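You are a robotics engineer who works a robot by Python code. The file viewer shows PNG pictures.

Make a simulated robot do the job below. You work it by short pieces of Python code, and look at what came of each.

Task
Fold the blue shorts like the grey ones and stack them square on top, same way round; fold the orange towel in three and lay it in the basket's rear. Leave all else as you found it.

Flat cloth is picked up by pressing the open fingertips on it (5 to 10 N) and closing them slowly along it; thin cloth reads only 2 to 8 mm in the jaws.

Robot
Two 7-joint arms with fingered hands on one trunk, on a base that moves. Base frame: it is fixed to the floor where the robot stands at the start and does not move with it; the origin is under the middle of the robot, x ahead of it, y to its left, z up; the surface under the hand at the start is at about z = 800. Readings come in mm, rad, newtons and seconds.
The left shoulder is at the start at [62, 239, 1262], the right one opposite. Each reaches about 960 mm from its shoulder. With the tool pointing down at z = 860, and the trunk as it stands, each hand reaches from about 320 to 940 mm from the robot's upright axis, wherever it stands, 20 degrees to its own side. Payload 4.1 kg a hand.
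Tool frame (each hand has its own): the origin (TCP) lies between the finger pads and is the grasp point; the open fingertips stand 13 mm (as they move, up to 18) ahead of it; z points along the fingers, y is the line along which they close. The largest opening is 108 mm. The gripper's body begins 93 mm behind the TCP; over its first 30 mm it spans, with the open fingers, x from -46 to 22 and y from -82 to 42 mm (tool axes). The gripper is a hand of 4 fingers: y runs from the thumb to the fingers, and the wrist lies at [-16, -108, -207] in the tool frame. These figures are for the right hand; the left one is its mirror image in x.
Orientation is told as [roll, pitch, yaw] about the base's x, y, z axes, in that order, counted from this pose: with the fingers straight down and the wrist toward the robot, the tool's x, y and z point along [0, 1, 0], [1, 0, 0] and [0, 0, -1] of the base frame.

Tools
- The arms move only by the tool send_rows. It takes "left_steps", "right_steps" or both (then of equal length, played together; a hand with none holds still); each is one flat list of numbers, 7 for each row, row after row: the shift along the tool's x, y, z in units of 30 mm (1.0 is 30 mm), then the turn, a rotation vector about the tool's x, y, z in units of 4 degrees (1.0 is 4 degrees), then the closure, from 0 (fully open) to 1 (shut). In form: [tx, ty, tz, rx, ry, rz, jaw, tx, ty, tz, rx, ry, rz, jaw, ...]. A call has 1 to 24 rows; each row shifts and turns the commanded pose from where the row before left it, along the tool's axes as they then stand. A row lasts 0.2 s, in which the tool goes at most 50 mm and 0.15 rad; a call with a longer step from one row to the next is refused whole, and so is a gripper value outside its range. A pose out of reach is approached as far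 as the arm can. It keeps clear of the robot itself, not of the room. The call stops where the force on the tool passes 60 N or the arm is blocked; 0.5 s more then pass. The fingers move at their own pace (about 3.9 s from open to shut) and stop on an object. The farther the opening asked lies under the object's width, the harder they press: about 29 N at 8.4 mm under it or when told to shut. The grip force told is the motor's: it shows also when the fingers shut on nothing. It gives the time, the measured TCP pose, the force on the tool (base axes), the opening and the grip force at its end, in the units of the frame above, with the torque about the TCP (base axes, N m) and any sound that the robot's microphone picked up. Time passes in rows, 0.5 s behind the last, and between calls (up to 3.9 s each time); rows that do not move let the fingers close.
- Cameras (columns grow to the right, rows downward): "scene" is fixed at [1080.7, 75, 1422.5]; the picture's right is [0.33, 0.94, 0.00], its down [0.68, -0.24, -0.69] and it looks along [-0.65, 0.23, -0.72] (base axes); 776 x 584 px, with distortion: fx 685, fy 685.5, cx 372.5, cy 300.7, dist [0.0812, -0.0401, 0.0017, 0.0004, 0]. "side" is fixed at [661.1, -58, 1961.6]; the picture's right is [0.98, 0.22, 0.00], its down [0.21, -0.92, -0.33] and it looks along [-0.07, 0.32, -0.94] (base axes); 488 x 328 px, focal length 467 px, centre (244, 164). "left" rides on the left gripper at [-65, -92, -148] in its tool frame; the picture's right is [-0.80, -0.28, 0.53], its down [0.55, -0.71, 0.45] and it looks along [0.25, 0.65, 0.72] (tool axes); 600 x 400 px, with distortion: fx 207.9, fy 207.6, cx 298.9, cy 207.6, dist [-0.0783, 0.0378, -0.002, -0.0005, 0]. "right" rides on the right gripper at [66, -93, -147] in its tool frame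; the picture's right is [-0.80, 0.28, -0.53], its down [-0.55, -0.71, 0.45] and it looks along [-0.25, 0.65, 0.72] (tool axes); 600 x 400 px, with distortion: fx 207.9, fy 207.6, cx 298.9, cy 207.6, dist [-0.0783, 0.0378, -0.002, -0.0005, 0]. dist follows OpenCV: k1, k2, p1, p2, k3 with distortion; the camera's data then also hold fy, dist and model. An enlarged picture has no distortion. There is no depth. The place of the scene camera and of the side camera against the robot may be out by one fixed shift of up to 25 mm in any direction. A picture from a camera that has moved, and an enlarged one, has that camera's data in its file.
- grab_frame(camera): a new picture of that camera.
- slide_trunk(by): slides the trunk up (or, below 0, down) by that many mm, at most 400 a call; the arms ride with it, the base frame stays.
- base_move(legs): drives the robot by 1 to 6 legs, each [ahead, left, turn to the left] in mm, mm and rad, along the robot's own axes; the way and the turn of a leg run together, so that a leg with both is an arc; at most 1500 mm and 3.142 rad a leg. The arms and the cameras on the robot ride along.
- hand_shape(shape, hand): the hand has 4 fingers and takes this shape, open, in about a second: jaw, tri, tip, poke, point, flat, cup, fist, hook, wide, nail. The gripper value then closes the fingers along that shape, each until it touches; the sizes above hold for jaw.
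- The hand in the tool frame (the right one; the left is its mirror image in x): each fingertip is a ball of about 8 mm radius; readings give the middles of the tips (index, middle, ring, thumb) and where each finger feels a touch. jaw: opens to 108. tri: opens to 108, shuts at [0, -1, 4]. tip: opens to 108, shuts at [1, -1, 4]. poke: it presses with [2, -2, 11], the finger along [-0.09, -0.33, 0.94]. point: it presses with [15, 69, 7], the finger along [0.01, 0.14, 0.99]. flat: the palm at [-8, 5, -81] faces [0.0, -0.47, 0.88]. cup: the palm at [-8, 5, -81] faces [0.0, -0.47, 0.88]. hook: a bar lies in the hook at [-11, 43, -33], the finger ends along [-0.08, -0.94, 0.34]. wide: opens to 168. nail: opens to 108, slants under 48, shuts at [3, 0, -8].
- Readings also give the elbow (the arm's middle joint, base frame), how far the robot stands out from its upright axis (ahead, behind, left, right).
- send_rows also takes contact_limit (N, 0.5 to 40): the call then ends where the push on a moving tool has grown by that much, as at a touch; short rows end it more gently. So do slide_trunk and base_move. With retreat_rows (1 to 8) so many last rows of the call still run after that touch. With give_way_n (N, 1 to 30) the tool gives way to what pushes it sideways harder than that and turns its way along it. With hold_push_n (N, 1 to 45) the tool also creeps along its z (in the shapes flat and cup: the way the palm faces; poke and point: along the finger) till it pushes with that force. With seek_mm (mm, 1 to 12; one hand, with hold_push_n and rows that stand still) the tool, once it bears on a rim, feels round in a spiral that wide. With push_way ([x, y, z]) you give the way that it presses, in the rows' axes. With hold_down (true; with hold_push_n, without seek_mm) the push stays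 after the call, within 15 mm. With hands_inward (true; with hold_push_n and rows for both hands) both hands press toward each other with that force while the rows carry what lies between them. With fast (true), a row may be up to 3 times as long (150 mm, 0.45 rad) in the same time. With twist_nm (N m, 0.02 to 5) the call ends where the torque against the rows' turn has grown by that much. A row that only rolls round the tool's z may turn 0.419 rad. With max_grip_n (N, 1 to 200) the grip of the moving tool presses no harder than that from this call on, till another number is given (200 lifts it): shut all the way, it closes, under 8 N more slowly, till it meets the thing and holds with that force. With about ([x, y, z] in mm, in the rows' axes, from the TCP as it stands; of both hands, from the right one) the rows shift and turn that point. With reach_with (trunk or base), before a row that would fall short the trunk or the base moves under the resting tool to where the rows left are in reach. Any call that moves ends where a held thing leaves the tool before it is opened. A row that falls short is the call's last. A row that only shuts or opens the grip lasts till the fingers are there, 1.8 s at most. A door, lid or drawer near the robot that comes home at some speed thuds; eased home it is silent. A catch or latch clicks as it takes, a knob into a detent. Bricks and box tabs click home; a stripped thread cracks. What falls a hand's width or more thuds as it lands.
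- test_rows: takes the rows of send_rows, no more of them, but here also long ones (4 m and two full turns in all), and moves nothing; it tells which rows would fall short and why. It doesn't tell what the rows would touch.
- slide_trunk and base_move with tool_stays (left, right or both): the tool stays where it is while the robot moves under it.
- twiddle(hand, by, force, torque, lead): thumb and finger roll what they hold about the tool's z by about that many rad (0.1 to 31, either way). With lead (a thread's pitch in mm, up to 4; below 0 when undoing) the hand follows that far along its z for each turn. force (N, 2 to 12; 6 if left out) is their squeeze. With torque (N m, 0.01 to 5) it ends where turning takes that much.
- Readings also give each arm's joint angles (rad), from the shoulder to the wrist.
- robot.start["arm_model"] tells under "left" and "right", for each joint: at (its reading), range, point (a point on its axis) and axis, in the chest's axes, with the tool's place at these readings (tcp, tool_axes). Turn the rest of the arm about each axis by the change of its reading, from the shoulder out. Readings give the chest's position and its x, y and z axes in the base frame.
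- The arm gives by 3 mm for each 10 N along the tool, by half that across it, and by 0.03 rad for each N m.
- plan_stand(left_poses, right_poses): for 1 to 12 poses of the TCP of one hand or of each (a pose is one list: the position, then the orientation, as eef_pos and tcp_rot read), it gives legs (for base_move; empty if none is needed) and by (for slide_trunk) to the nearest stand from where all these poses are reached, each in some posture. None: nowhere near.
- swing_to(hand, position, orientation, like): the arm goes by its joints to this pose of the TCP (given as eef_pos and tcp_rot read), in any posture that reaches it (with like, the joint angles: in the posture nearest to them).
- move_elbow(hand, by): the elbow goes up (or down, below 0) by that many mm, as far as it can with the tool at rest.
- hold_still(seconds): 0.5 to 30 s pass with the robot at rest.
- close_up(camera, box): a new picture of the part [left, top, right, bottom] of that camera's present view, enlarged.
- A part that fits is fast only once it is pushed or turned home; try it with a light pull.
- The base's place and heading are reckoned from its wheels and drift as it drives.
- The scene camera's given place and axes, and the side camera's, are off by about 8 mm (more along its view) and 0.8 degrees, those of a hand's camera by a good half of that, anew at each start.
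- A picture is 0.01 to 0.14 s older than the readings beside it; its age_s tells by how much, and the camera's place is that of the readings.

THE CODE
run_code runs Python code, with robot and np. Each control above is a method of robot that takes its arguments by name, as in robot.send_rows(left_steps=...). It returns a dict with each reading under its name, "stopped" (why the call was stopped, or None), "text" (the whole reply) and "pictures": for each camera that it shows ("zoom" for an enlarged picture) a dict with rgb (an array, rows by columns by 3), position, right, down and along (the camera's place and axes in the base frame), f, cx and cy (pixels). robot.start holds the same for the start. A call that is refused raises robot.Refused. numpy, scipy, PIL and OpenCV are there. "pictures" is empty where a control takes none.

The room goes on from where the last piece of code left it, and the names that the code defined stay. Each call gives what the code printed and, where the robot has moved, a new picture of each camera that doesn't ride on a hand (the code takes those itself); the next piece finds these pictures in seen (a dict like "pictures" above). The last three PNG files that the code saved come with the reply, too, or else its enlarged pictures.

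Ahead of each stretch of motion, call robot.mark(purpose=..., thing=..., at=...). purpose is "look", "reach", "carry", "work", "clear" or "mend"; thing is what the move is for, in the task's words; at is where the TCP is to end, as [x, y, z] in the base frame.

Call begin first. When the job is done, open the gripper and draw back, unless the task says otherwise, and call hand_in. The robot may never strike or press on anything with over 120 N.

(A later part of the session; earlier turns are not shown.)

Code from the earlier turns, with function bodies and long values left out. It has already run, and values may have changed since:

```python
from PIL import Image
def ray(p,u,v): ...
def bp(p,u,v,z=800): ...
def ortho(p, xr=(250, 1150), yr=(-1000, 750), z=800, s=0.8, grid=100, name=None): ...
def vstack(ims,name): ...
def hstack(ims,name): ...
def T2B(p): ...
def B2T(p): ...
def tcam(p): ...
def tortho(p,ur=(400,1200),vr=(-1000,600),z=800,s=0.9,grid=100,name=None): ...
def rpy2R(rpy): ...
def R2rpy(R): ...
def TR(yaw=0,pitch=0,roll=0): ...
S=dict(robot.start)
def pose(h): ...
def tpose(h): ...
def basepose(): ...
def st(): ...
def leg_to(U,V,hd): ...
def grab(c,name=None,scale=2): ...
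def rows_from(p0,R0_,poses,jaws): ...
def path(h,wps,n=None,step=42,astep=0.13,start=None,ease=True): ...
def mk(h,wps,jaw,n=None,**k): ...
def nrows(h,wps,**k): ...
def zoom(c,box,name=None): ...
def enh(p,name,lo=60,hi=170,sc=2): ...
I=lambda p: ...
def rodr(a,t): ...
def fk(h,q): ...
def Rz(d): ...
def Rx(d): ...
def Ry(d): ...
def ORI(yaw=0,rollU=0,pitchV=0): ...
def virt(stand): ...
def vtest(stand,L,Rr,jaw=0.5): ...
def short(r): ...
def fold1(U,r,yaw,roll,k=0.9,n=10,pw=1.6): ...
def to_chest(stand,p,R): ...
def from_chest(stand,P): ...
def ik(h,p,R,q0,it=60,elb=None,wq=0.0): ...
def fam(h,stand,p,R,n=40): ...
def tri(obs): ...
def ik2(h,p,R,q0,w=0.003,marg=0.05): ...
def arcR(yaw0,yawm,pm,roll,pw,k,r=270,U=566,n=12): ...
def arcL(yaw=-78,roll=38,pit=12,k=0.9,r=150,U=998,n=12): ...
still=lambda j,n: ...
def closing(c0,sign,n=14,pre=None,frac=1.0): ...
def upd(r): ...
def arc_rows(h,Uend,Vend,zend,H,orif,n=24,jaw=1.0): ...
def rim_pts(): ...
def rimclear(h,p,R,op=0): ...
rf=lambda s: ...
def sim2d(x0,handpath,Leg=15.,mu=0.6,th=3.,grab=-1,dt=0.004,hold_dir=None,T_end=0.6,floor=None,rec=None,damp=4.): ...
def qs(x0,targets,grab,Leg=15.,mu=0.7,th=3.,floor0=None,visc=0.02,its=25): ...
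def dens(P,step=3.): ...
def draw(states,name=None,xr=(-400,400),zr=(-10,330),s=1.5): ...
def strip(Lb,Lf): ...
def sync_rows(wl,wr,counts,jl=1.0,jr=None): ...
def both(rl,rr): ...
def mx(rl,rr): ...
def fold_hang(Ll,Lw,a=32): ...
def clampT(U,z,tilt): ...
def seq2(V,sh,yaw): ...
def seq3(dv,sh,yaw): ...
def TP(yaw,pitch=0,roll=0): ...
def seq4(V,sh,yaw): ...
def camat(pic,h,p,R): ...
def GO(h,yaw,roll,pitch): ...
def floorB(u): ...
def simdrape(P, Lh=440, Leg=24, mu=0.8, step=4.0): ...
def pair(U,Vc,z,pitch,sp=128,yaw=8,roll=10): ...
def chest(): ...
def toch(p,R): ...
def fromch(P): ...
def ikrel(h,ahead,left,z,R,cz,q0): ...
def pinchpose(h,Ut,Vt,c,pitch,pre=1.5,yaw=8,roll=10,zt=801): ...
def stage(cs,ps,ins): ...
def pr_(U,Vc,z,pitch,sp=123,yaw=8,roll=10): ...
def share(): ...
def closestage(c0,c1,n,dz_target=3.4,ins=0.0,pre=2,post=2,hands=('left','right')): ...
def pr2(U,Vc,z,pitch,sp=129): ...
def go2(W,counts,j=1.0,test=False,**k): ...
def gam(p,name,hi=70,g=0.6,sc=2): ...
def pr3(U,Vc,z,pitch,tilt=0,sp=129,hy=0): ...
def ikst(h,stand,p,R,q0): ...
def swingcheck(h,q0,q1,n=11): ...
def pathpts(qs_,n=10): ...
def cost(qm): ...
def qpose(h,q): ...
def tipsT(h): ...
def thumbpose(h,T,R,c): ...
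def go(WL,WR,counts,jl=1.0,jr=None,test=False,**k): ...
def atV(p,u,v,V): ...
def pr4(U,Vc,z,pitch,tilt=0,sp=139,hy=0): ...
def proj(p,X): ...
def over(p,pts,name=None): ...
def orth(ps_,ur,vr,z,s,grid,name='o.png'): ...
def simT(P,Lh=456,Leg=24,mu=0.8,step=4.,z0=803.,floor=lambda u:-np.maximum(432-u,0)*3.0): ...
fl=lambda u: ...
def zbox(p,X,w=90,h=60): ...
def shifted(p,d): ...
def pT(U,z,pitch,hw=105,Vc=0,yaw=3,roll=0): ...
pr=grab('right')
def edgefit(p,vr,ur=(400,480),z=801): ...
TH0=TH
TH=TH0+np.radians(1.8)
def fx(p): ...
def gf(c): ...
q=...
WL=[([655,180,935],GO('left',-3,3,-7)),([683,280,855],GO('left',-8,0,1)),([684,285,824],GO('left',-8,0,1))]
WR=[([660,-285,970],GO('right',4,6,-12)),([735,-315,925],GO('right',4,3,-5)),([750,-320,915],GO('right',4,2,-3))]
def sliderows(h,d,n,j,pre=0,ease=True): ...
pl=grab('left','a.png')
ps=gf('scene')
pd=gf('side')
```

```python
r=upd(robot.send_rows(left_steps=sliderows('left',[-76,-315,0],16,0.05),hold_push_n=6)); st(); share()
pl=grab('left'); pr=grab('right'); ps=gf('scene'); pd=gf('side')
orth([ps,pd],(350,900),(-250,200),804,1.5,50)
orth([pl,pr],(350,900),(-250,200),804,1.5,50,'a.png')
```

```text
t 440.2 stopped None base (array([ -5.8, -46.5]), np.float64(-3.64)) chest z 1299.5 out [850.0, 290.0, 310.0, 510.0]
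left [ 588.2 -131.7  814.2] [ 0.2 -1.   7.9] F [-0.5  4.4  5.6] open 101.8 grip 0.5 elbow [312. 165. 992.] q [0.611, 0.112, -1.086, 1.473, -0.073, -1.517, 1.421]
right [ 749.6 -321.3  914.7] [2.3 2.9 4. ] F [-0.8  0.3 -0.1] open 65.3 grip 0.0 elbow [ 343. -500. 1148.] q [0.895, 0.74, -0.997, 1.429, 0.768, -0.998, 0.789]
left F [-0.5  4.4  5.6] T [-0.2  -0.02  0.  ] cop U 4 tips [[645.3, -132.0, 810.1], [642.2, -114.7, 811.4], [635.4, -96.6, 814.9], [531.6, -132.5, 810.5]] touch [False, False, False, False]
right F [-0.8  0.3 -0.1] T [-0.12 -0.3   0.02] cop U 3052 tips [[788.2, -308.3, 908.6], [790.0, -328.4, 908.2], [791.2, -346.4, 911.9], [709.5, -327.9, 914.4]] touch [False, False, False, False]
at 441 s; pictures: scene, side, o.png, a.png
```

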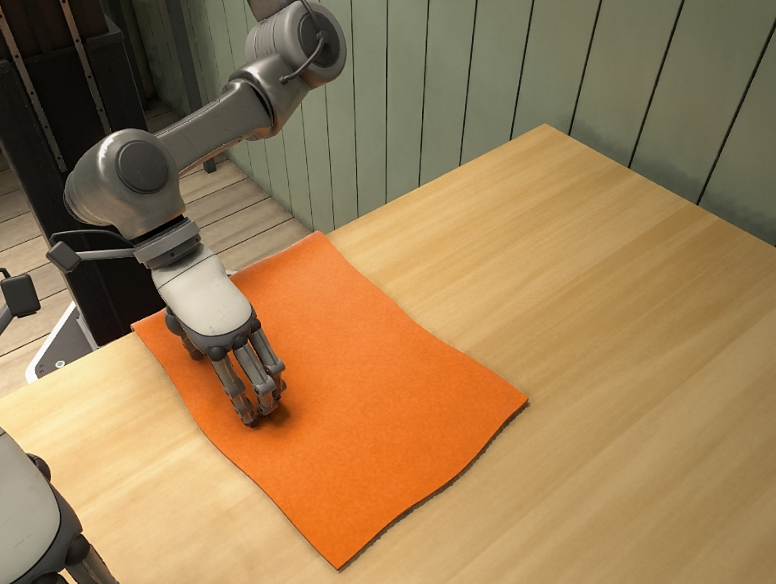

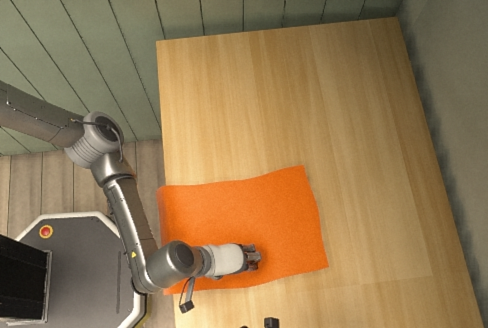

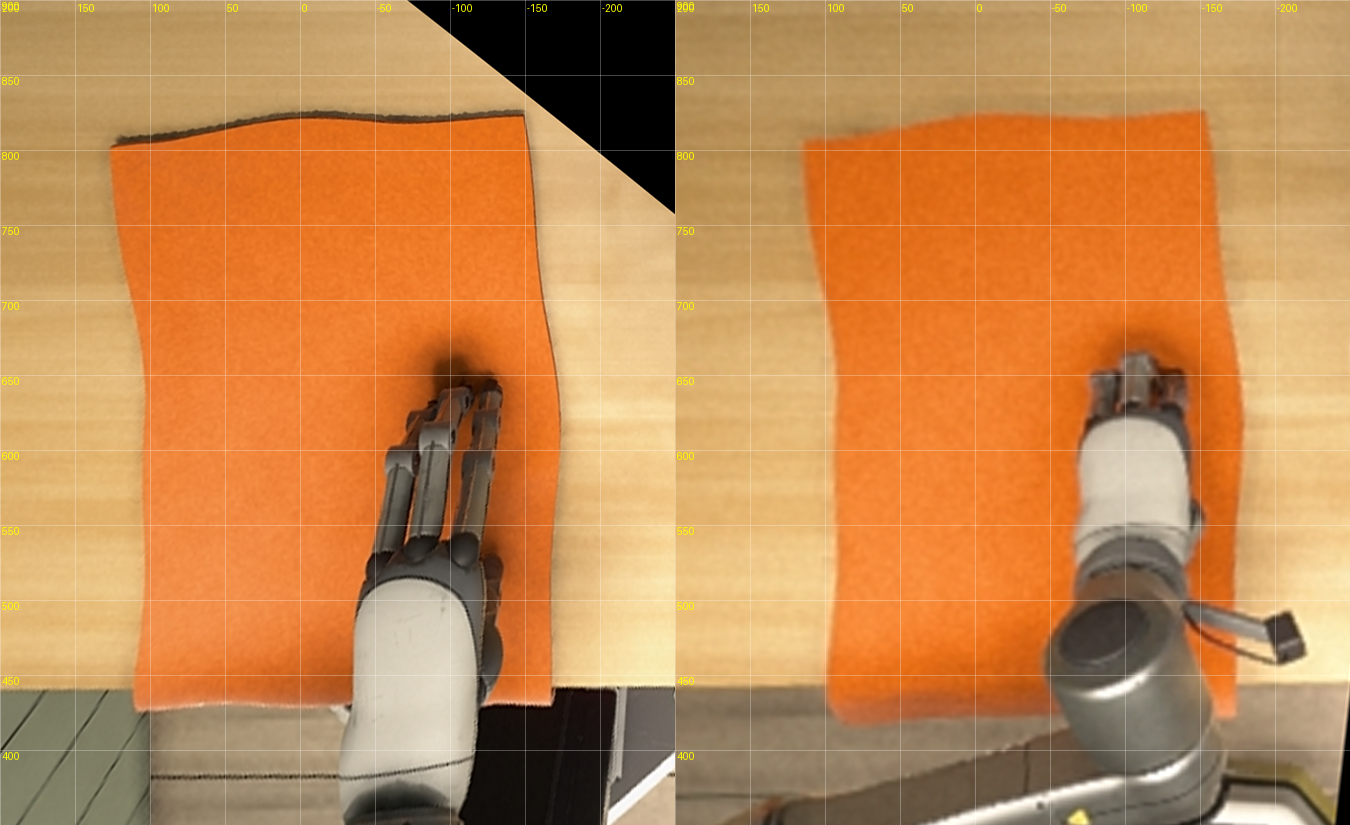

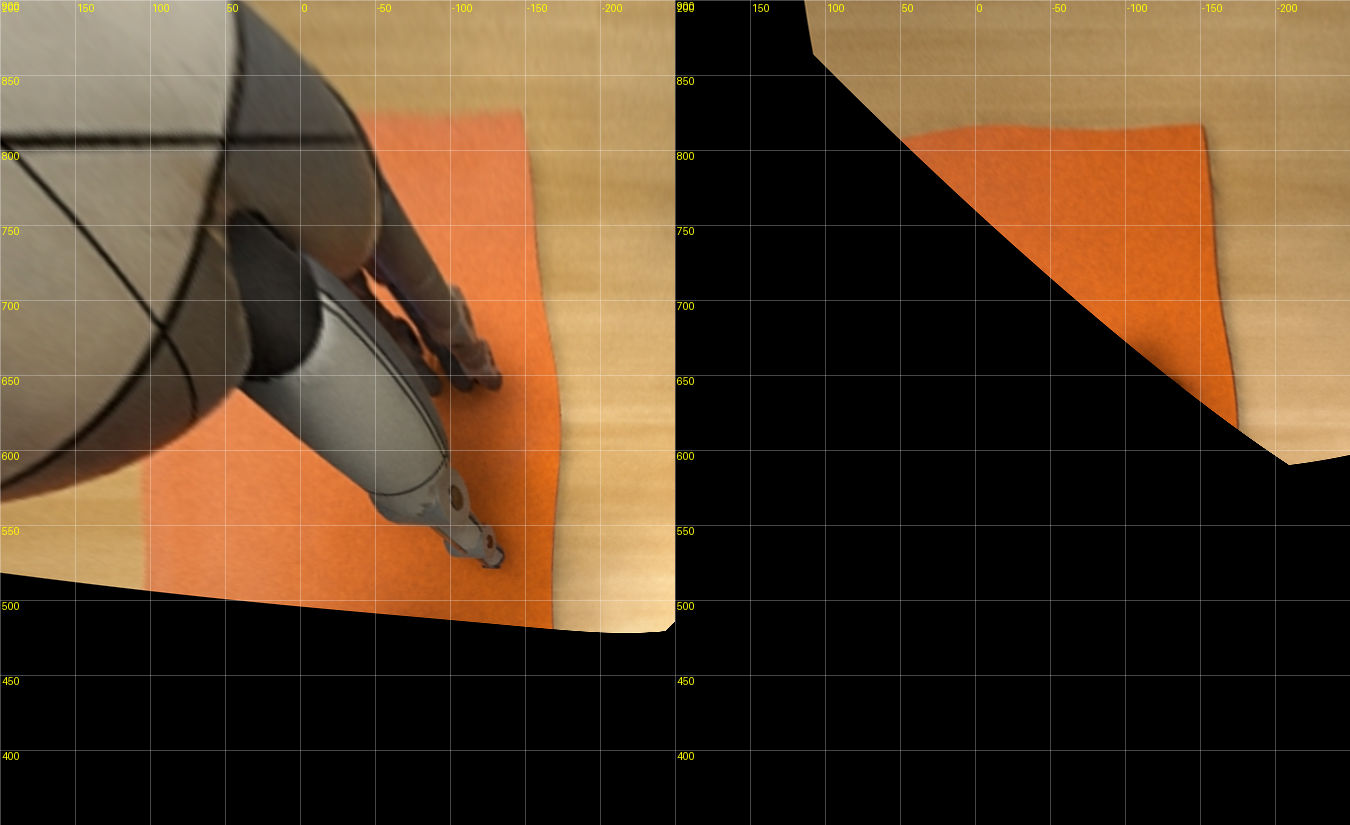

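```python
robot.mark(purpose='reach',thing='orange towel',at=T2B([795,92,822]).tolist())
RL=GO('left',2,0,2); RR=GO('right',2,0,2)
WL=[([600,-115,845],GO('left',-6,0,1)),([765,65,862],GO('left',1,0,2)),([795,92,824],RL)]
WR=[([758,-305,908],GO('right',4,2,-2)),([802,-150,858],GO('right',2,0,1)),([807,-122,824],RR)]
r=go(WL,WR,[3,7,4],jl=[0.05,0.1,0.42,0.55],jr=[0.4,0.4,0.55,0.55])
print(tipsT('left').round(1),tipsT('right').round(1))
pl=grab('left'); pr=grab('right'); ps=gf('scene'); pd=gf('side')
vstack([I(pl).resize((1200,800),Image.LANCZOS),I(pr).resize((1200,800),Image.LANCZOS)],'a.png')
orth([pl,pr],(650,900),(-220,180),804,1.7,50)
```

```text
[(46, np.float64(1.0)), (31, np.float64(0.6))] every row is in reach
t 441.6 stopped stopped in row 3 (left hand): the held thing left the tool; the commanded pose is now the measured one base (array([ -5.8, -46.5]), np.float64(-3.64)) chest z 1299.5 out [860.0, 290.0, 320.0, 500.0]
left [ 597.7 -116.6  840.6] [-0.5 -0.8  6.4] F [-0.1  0.1 -1.1] open 100.9 grip 0.0 elbow [318. 182. 996.] q [0.618, 0.155, -1.04, 1.562, -0.038, -1.543, 1.36]
right [ 758.2 -306.8  908.9] [2.1 2.  4. ] F [-1.2 -0.5  1.8] open 65.3 grip 0.0 elbow [ 347. -488. 1142.] q [0.901, 0.702, -1.002, 1.396, 0.731, -0.986, 0.805]
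[[ 647.5 -119.1  834.1]
 [ 652.2 -101.1  837.5]
 [ 651.9  -82.3  842.3]
 [ 541.5 -115.8  836.5]] [[ 796.9 -293.8  903.4]
 [ 798.7 -313.9  903. ]
 [ 799.9 -332.   906.9]
 [ 718.1 -313.4  908. ]]
at 442 s; pictures: scene, side, a.png, o.png
```

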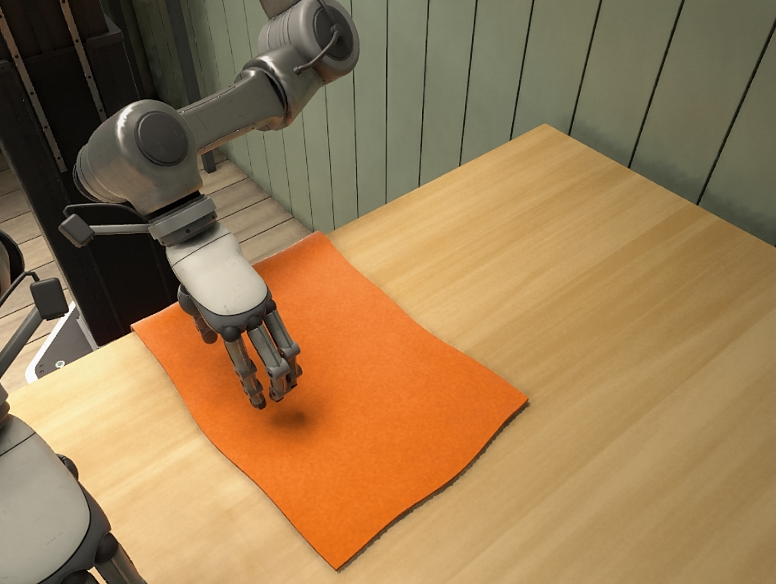

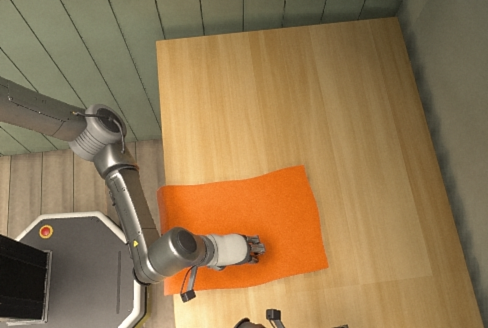

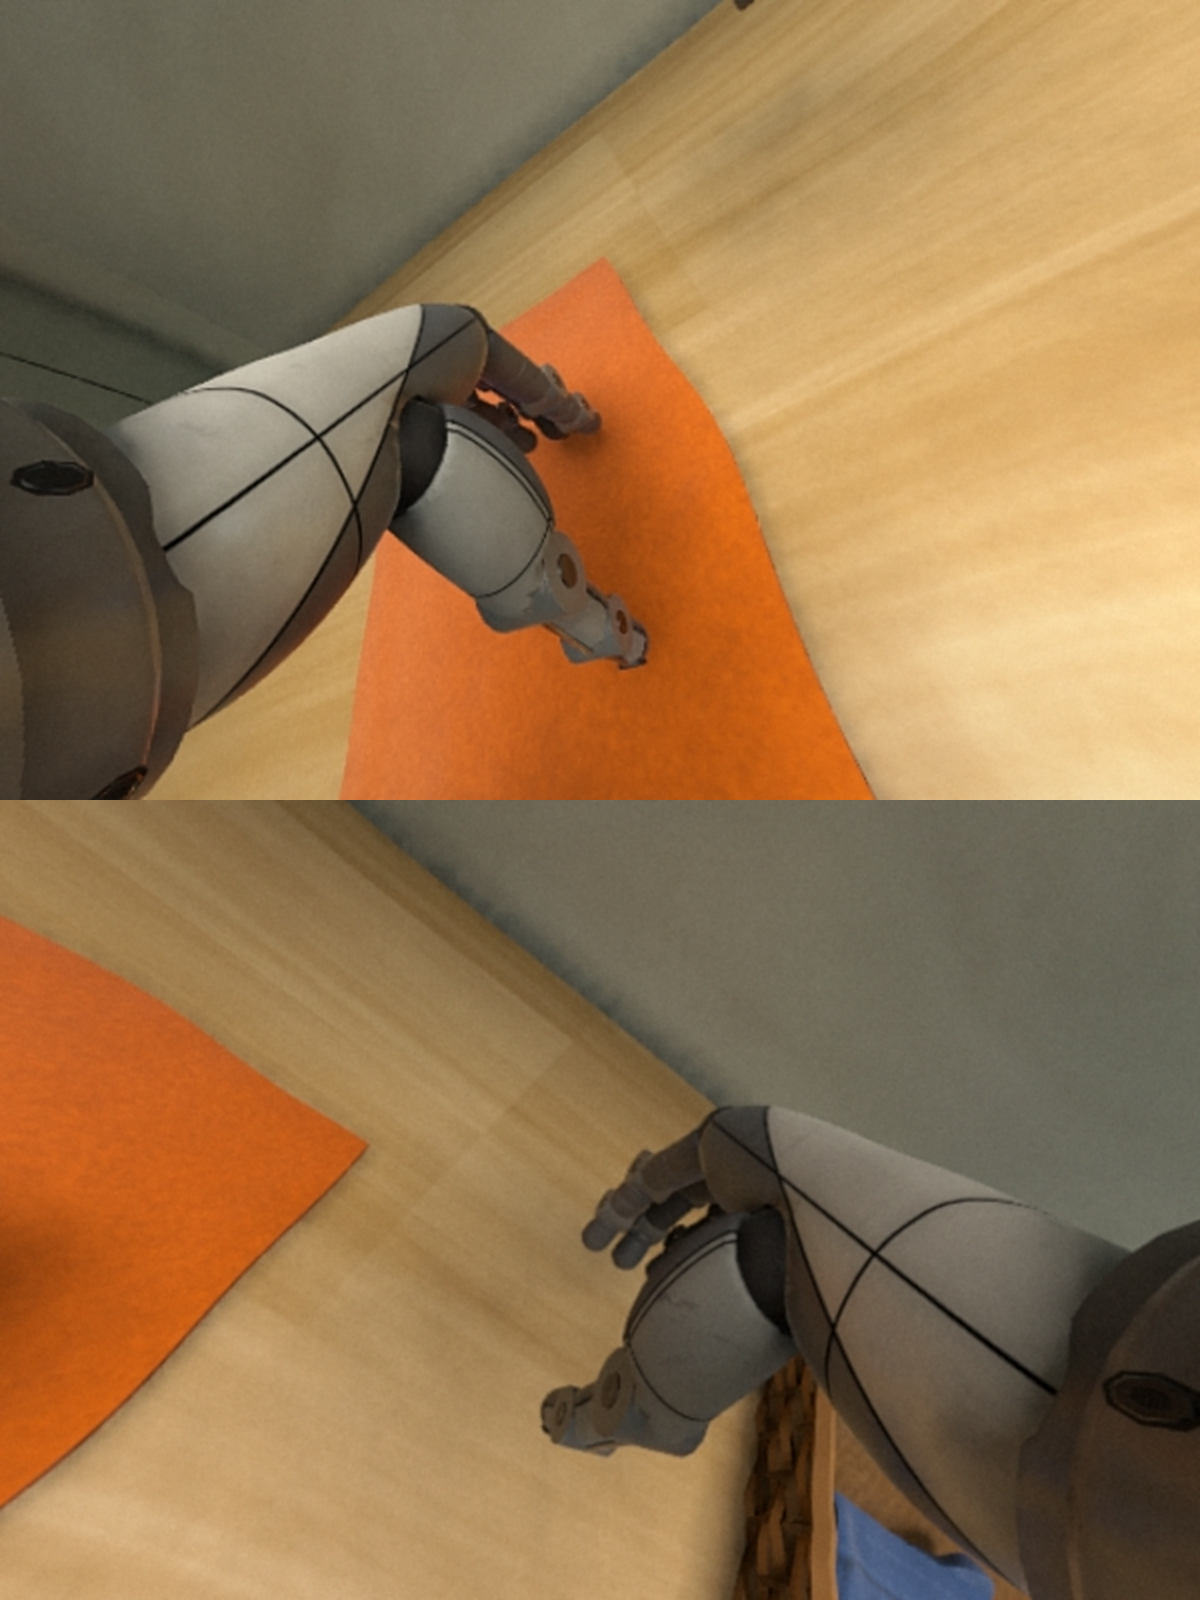

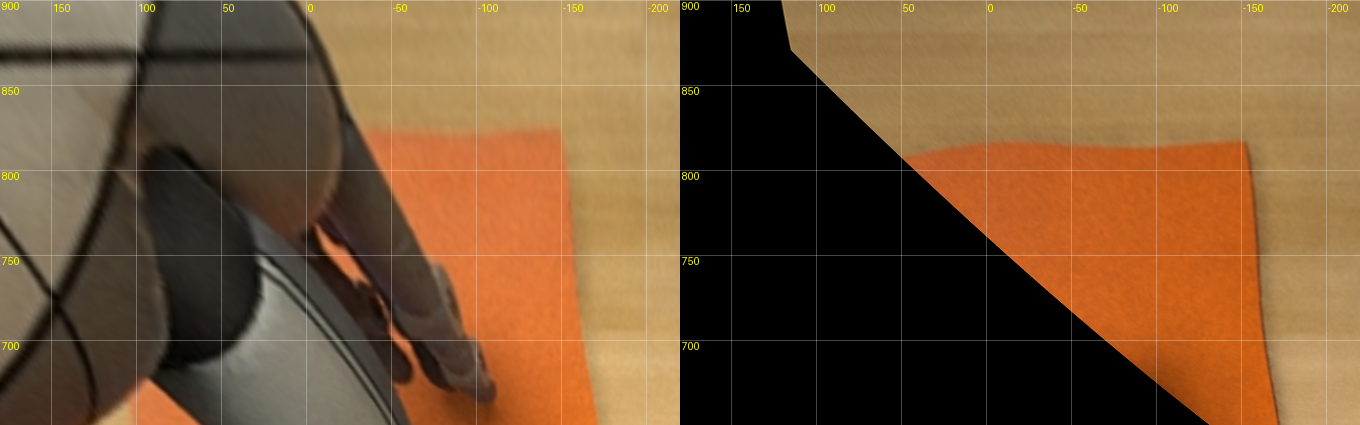

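```python
WL=[([765,65,862],GO('left',1,0,2)),([795,92,824],RL)]
WR=[([802,-150,858],GO('right',2,0,1)),([807,-122,824],RR)]
r=go(WL,WR,[8,4],jl=[0.05,0.42,0.55],jr=[0.4,0.55,0.55])
print(tipsT('left').round(1),tipsT('right').round(1)); print(S['left_fingertips'],S['right_fingertips'])
pl=grab('left'); pr=grab('right'); ps=gf('scene'); pd=gf('side')
vstack([I(pl).resize((1200,800),Image.LANCZOS),I(pr).resize((1200,800),Image.LANCZOS)],'a.png')
orth([pl,pr],(650,900),(-220,180),804,1.7,50)
```

```text
[(44, np.float64(0.9)), (29, np.float64(0.5))] every row is in reach
t 445.6 stopped None base (array([ -5.8, -46.5]), np.float64(-3.64)) chest z 1299.5 out [890.0, 290.0, 430.0, 310.0]
left [795.2  93.5 824.4] [-0.1 -2.  -1.9] F [-0.   0.2 -0.6] open 48.1 grip 0.1 elbow [ 378.  275. 1067.] q [0.775, 0.445, -0.883, 1.147, 0.349, -0.937, 0.922]
right [ 807.6 -121.2  824.6] [-0.1 -2.   2.1] F [-0.4 -1.4  0.8] open 48.8 grip 0.1 elbow [ 391. -291. 1105.] q [1.002, 0.178, -1.119, 0.798, 0.45, -0.812, 0.984]
[[827.1  84.5 821.6]
 [827.7 102.6 821.5]
 [828.5 120.6 825.7]
 [764.4  97.6 819.4]] [[ 839.5 -110.8  821.7]
 [ 839.6 -130.4  822.5]
 [ 841.7 -148.7  825.7]
 [ 775.4 -125.1  820.6]]
[[-7.9, 32.0, 3.9], [10.2, 32.0, 4.0], [28.2, 32.4, -0.2], [3.0, -31.1, 3.9]] [[9.2, 32.1, 4.0], [-10.4, 31.5, 3.2], [-28.8, 33.1, 0.1], [-2.7, -32.5, 2.9]]
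at 446 s; pictures: scene, side, a.png, o.png
```

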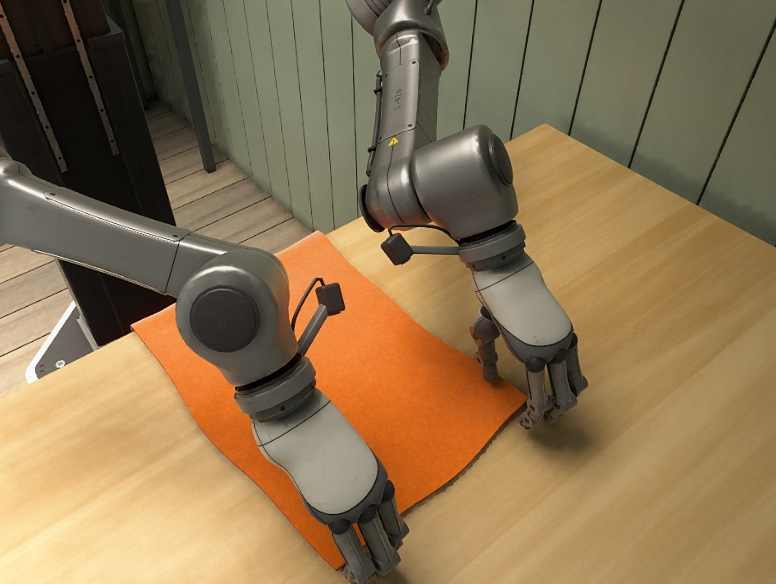

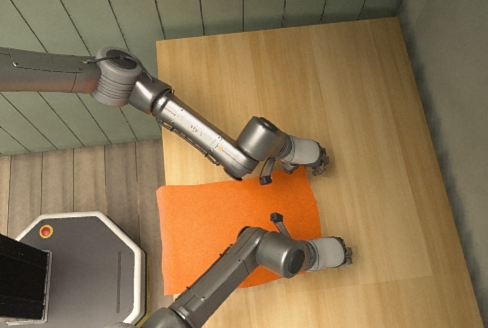

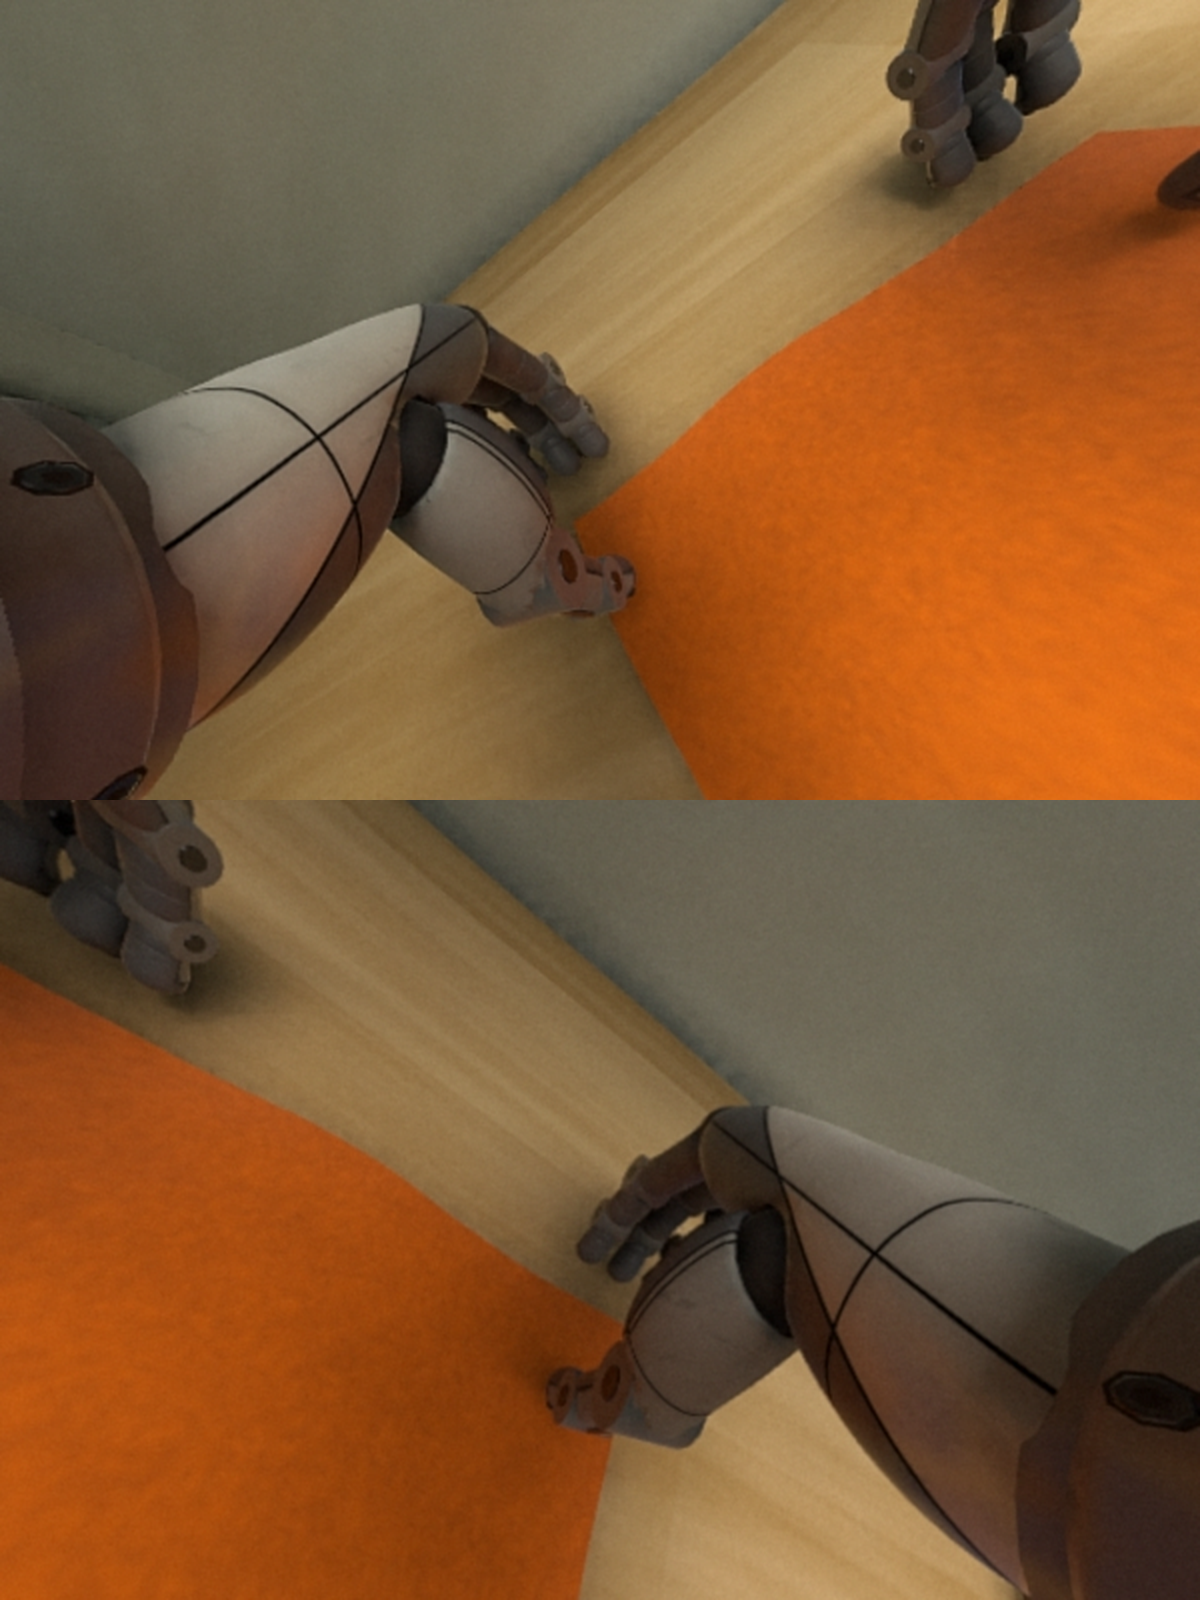

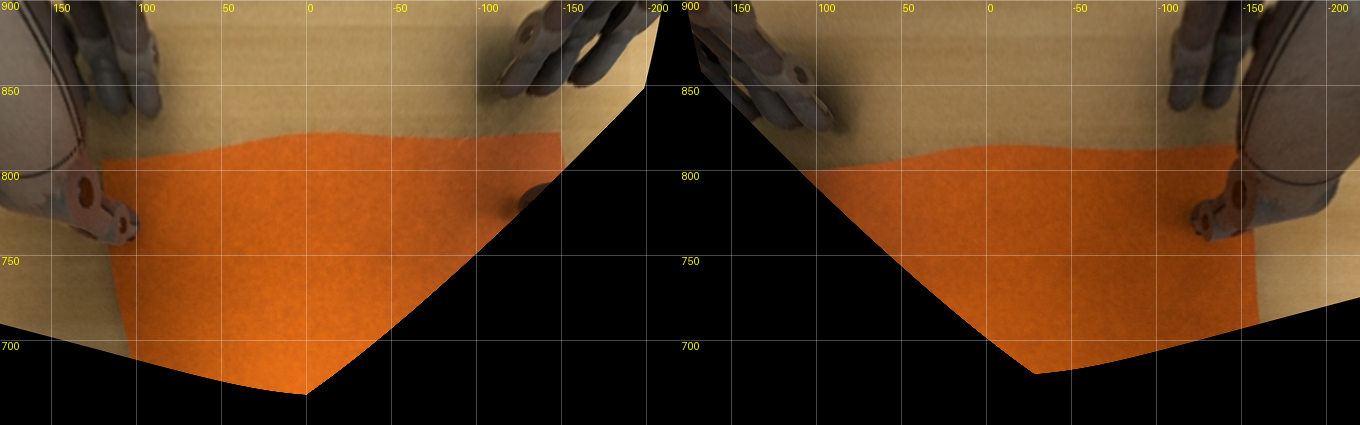

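```python
robot.mark(purpose='reach',thing='orange towel',at=T2B([768,84,814]).tolist())
rl,rr=sync_rows([([791,84,816],GO('left',2,0,0.5))],[([804,-123,816],GO('right',2,0,0.8))],[2],0.55)
rl=closing(0.55,-1,n=13,pre=rl+still(0.55,3)); rr=closing(0.55,-1,n=13,pre=rr+still(0.55,3))
print(len(rl)//7)
r=upd(robot.send_rows(left_steps=rl,right_steps=rr,hold_push_n=7,max_grip_n=15)); st(); share()
pl=grab('left'); pr=grab('right')
zl=zoom('left',[250,200,370,320]); zr=zoom('right',[230,200,350,320])
hstack([I(zl),I(zr)],'b.png')
vstack([I(pl).resize((1200,800),Image.LANCZOS),I(pr).resize((1200,800),Image.LANCZOS)],'a.png')
```

```text
21
t 450.3 stopped None base (array([ -5.8, -46.5]), np.float64(-3.64)) chest z 1299.6 out [850.0, 290.0, 430.0, 320.0]
left [767.2  83.6 812.3] [ 0.1 -0.9 -1.9] F [1.5 1.5 7.2] open 9.8 grip 15.0 elbow [ 364.  279. 1053.] q [0.724, 0.442, -0.881, 1.22, 0.311, -0.986, 0.946]
right [ 779.5 -124.5  813.6] [-0. -1.  2.] F [0.4 0.  8.1] open 9.8 grip 15.3 elbow [ 377. -315. 1087.] q [0.934, 0.223, -1.103, 0.935, 0.396, -0.88, 1.018]
left F [1.5 1.5 7.2] T [-0.18 -0.17  0.04] cop U 21 tips [[779.2, 75.1, 809.3], [780.6, 92.1, 808.4], [776.4, 110.5, 811.3], [761.9, 81.9, 811.5]] touch [True, False, False, False]
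right F [0.4 0.  8.1] T [ 0.25  0.   -0.29] cop U -1 tips [[791.4, -115.7, 810.4], [793.1, -134.2, 810.2], [789.2, -151.3, 813.4], [776.7, -122.5, 811.8]] touch [False, False, False, False]
at 450 s; pictures: scene, side, b.png, a.png
```

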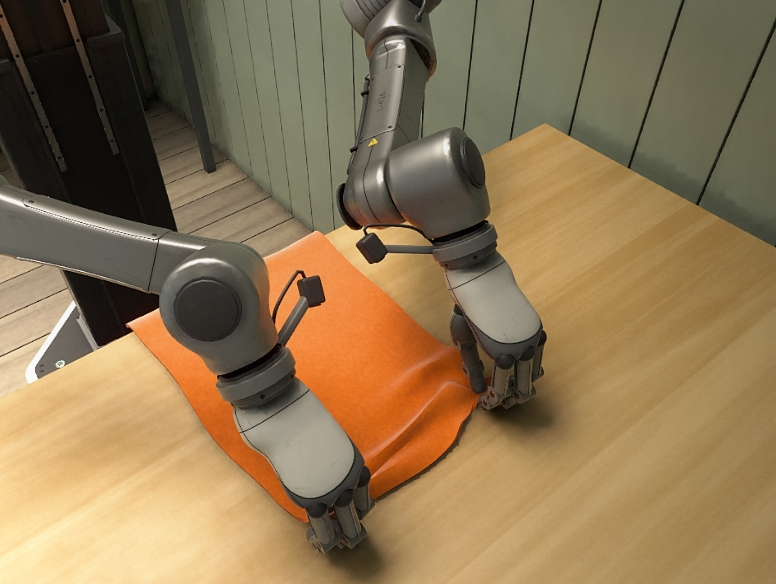

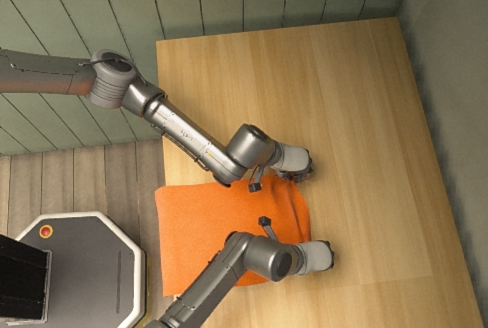

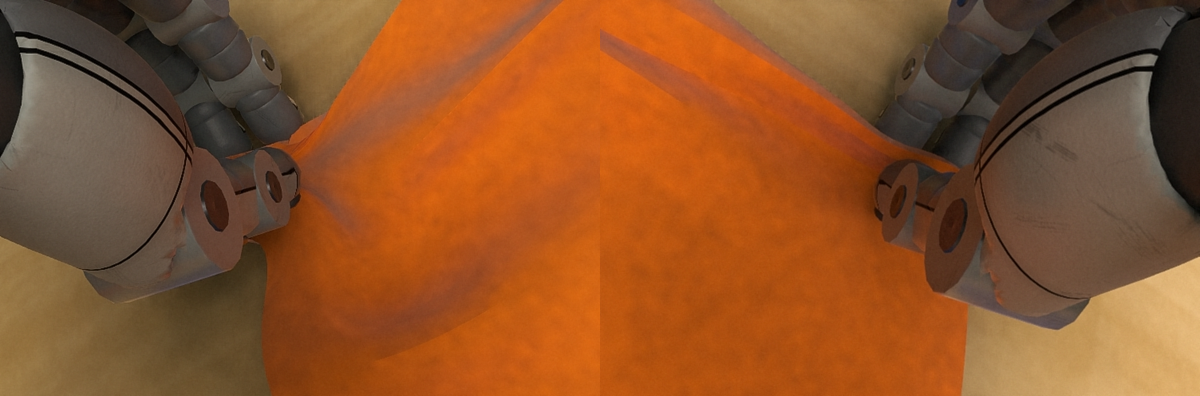

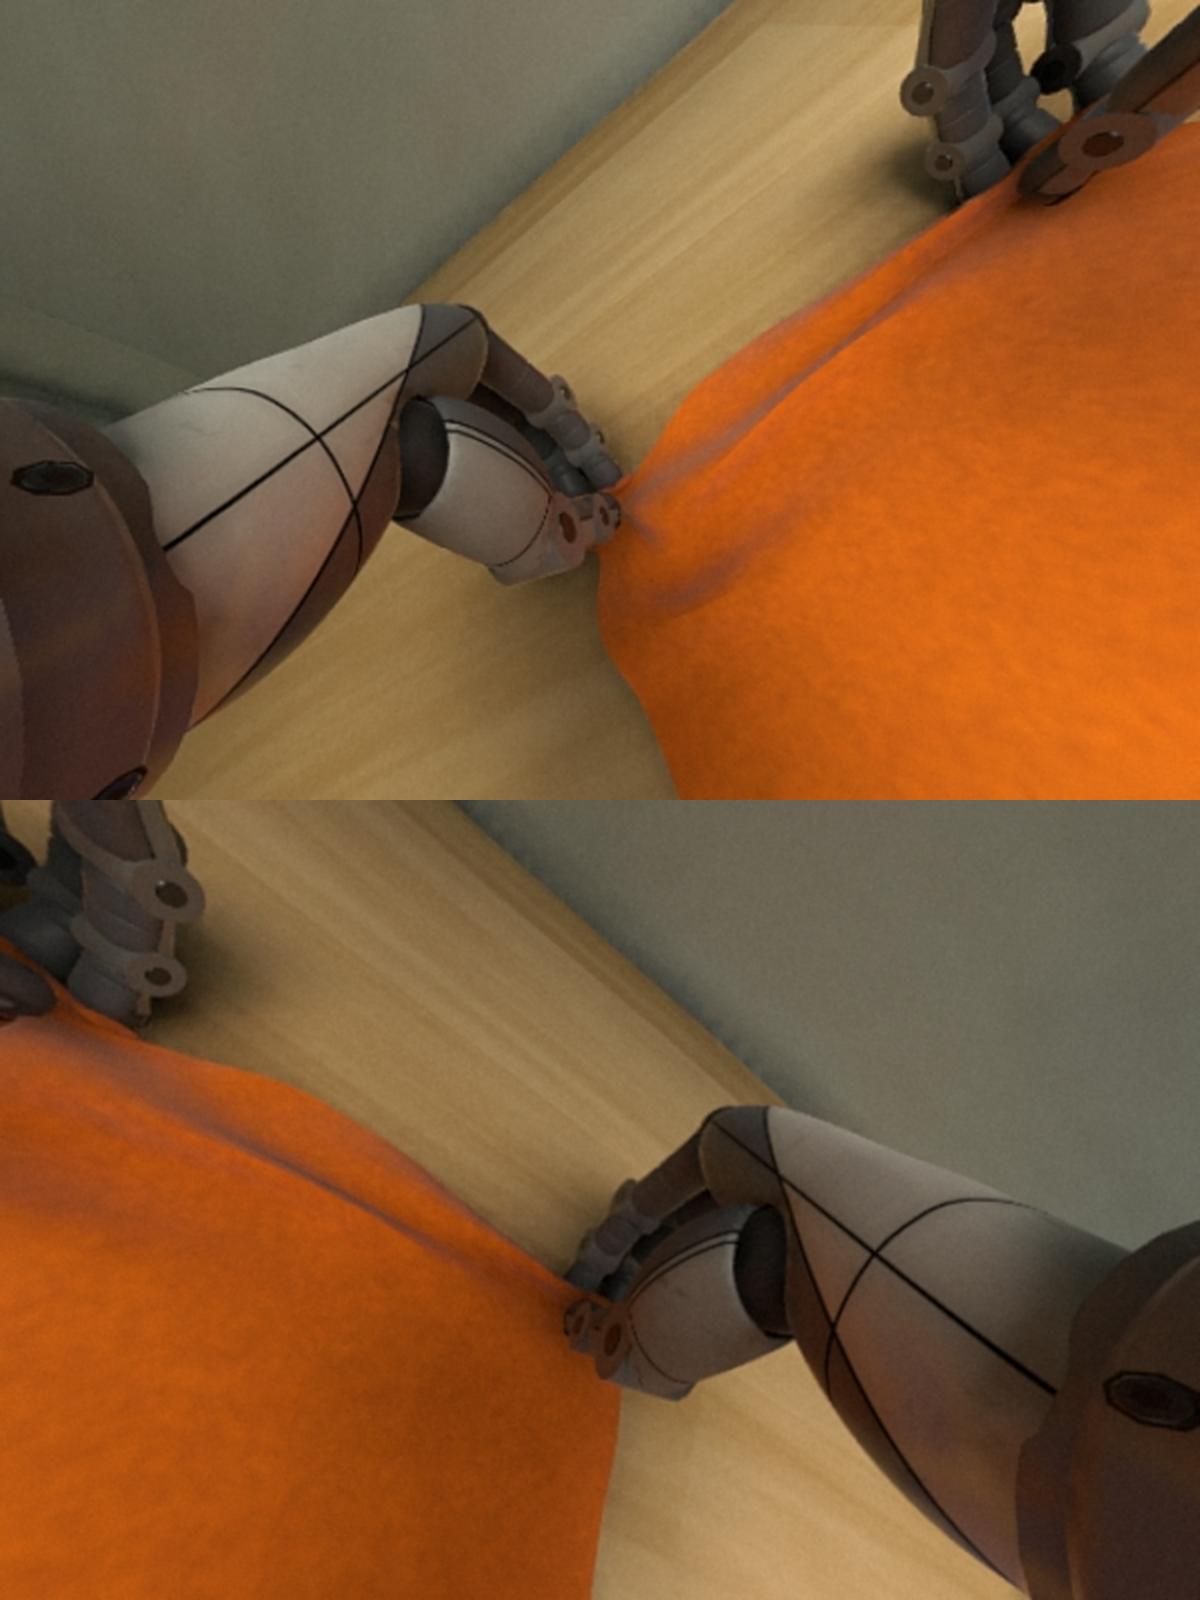

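```python
robot.mark(purpose='work',thing='orange towel',at=T2B([580,68,828]).tolist())
WL=[([758,83,830],GO('left',2,0,3)),([715,79,873],GO('left',2,0,15))]
WR=[([768,-126,830],GO('right',2,0,3)),([720,-131,873],GO('right',2,0,15))]
r=go(WL,WR,[3,4])
pl=grab('left'); pr=grab('right'); ps=gf('scene'); pd=gf('side')
vstack([I(pl).resize((1200,800),Image.LANCZOS),I(pr).resize((1200,800),Image.LANCZOS)],'a.png')
zs=zoom('scene',[200,280,560,560],'b.png')
```

```text
[(19, np.float64(3.0)), (21, np.float64(3.0))] every row is in reach
t 452.9 stopped None base (array([ -5.8, -46.5]), np.float64(-3.64)) chest z 1299.2 out [780.0, 290.0, 470.0, 400.0]
left [713.8  80.  867.8] [  0.6 -14.5  -2.3] F [0.8 0.3 0.9] open 3.8 grip 15.0 elbow [ 304.  327. 1019.] q [0.531, 0.525, -0.84, 1.618, -0.044, -1.075, 1.105]
right [ 719.2 -130.6  869.2] [ -0.6 -15.    1.8] F [ 0.5 -0.2  0.8] open 7.7 grip 14.7 elbow [ 326. -396. 1047.] q [0.738, 0.401, -1.08, 1.463, -0.023, -1.059, 1.253]
at 453 s; pictures: scene, side, a.png, b.png
```

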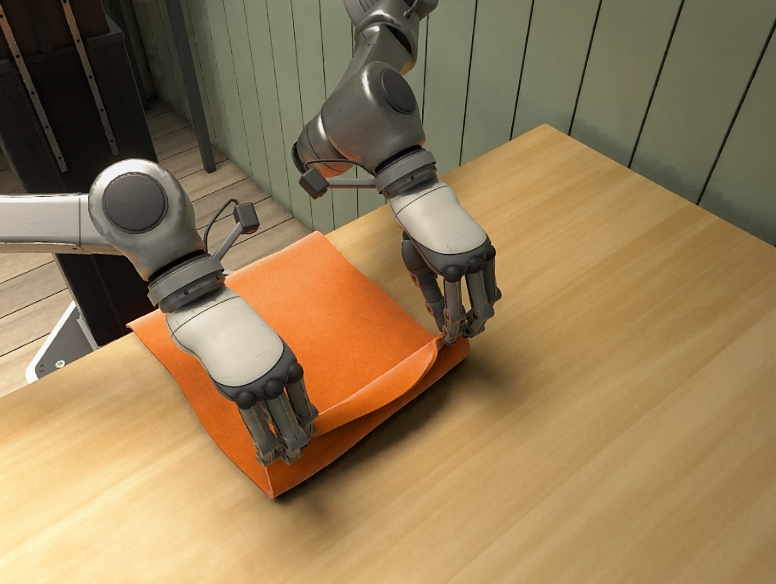

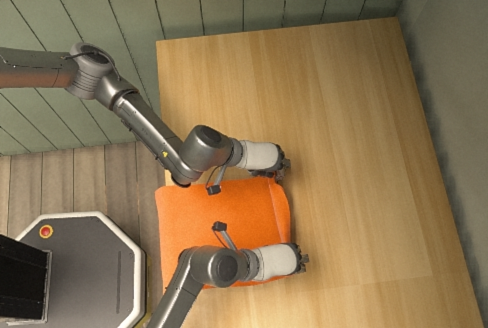

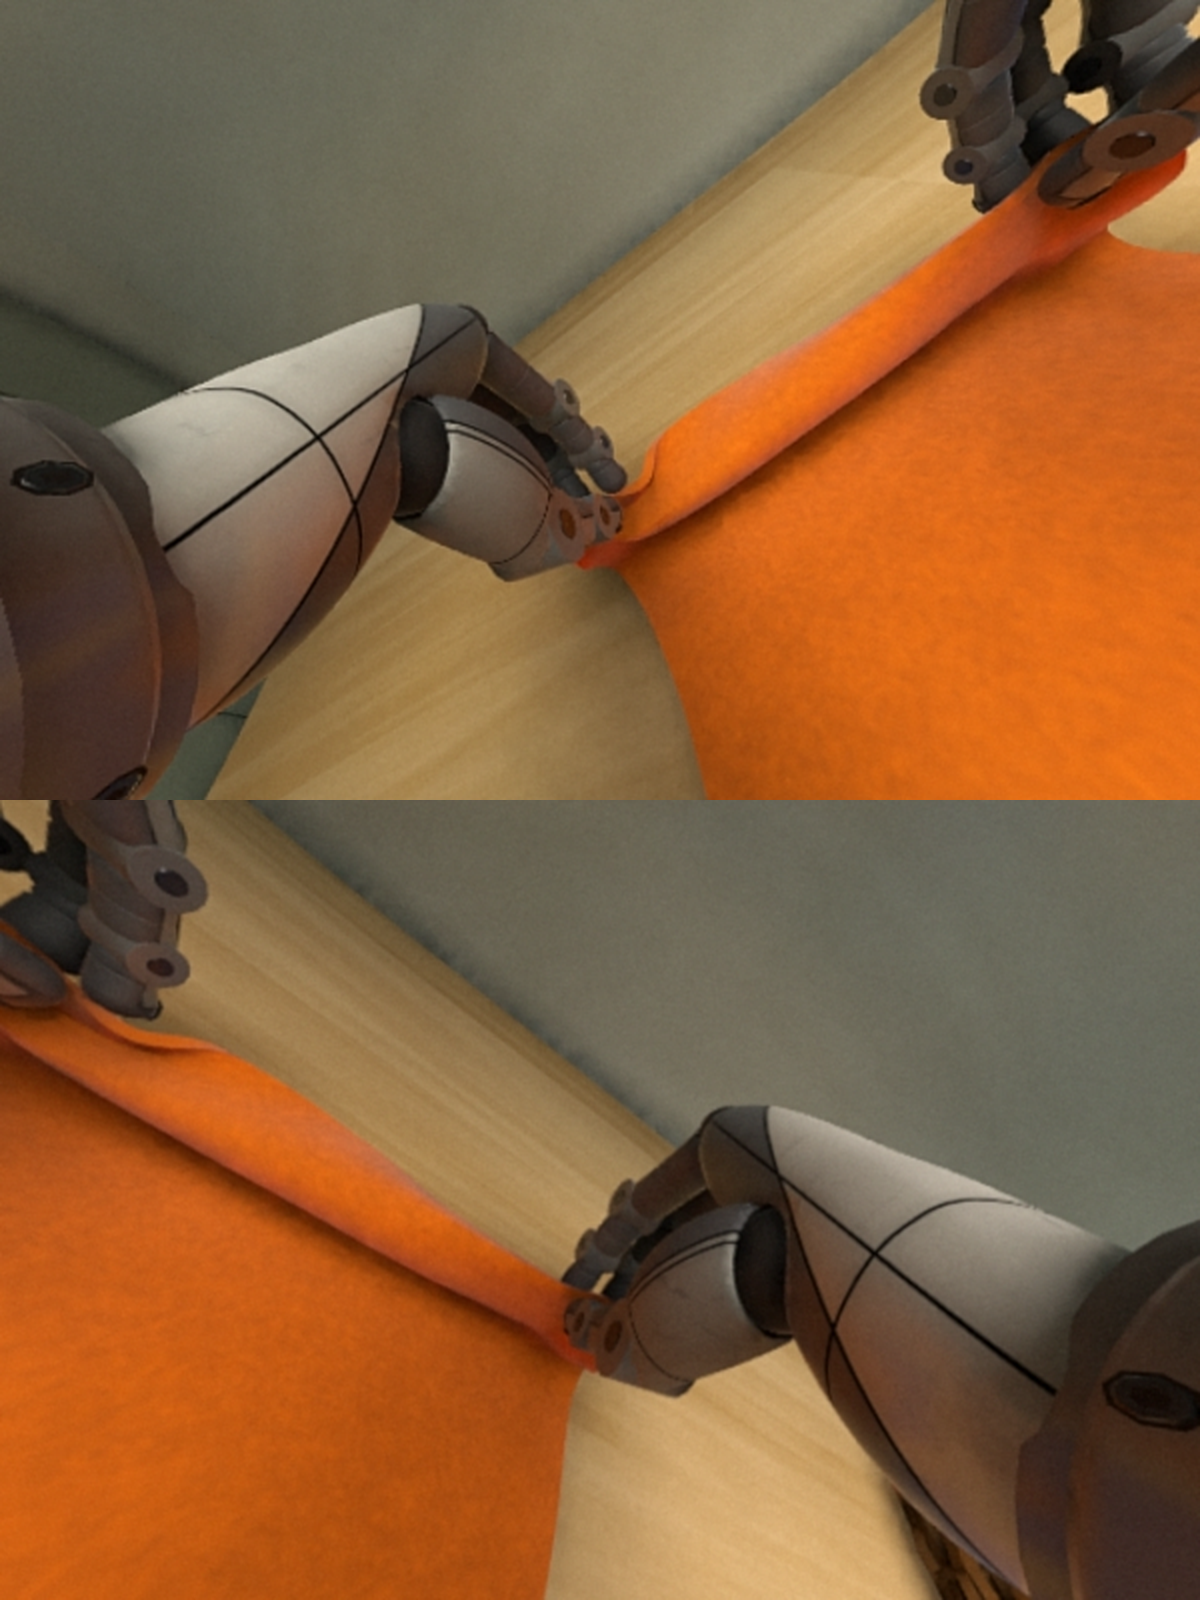

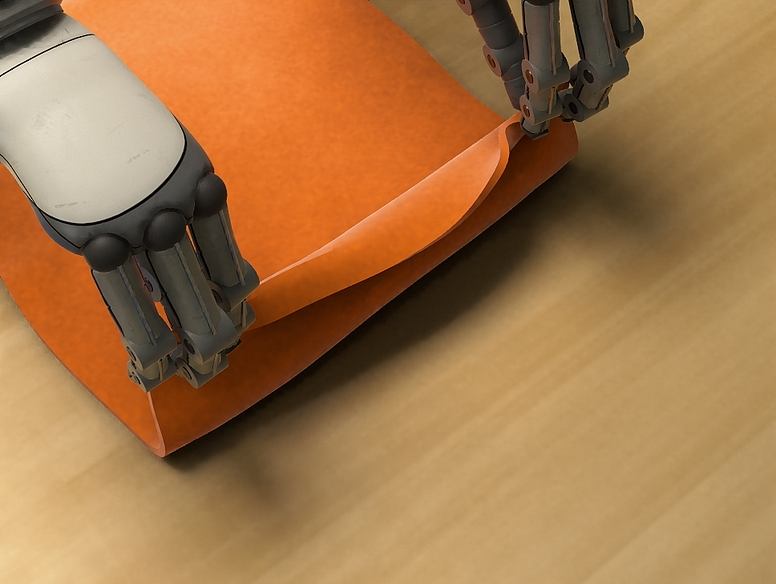

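```python
WL=[([672,76,895],GO('left',2,0,26)),([590,70,852],GO('left',2,0,42))]
WR=[([682,-138,890],GO('right',2,0,26)),([604,-144,850],GO('right',2,0,42))]
r=go(WL,WR,[4,6])
pl=grab('left'); pr=grab('right'); ps=gf('scene'); pd=gf('side')
vstack([I(pl).resize((1200,800),Image.LANCZOS),I(pr).resize((1200,800),Image.LANCZOS)],'a.png')
zs=zoom('scene',[100,220,500,520],'b.png')
orth([ps,pd],(380,760),(-230,170),808,1.7,50)
```

```text
[(21, np.float64(2.9)), (19, np.float64(2.7))] every row is in reach
t 455.6 stopped None base (array([ -5.8, -46.5]), np.float64(-3.64)) chest z 1299.5 out [650.0, 290.0, 480.0, 460.0]
left [589.4  69.5 851.4] [  1.7 -41.8  -2.4] F [ 0.9 -0.7  0.8] open 3.6 grip 14.6 elbow [154. 342. 956.] q [0.12, 0.492, -0.867, 1.7, -1.051, -0.89, 1.613]
right [ 603.5 -144.2  849.9] [ -1.7 -41.8   2.8] F [0.8 0.  0.2] open 5.2 grip 15.5 elbow [ 197. -438.  977.] q [0.37, 0.473, -1.134, 1.59, -0.956, -0.988, 1.716]
at 456 s; pictures: scene, side, a.png, b.png, o.png
```

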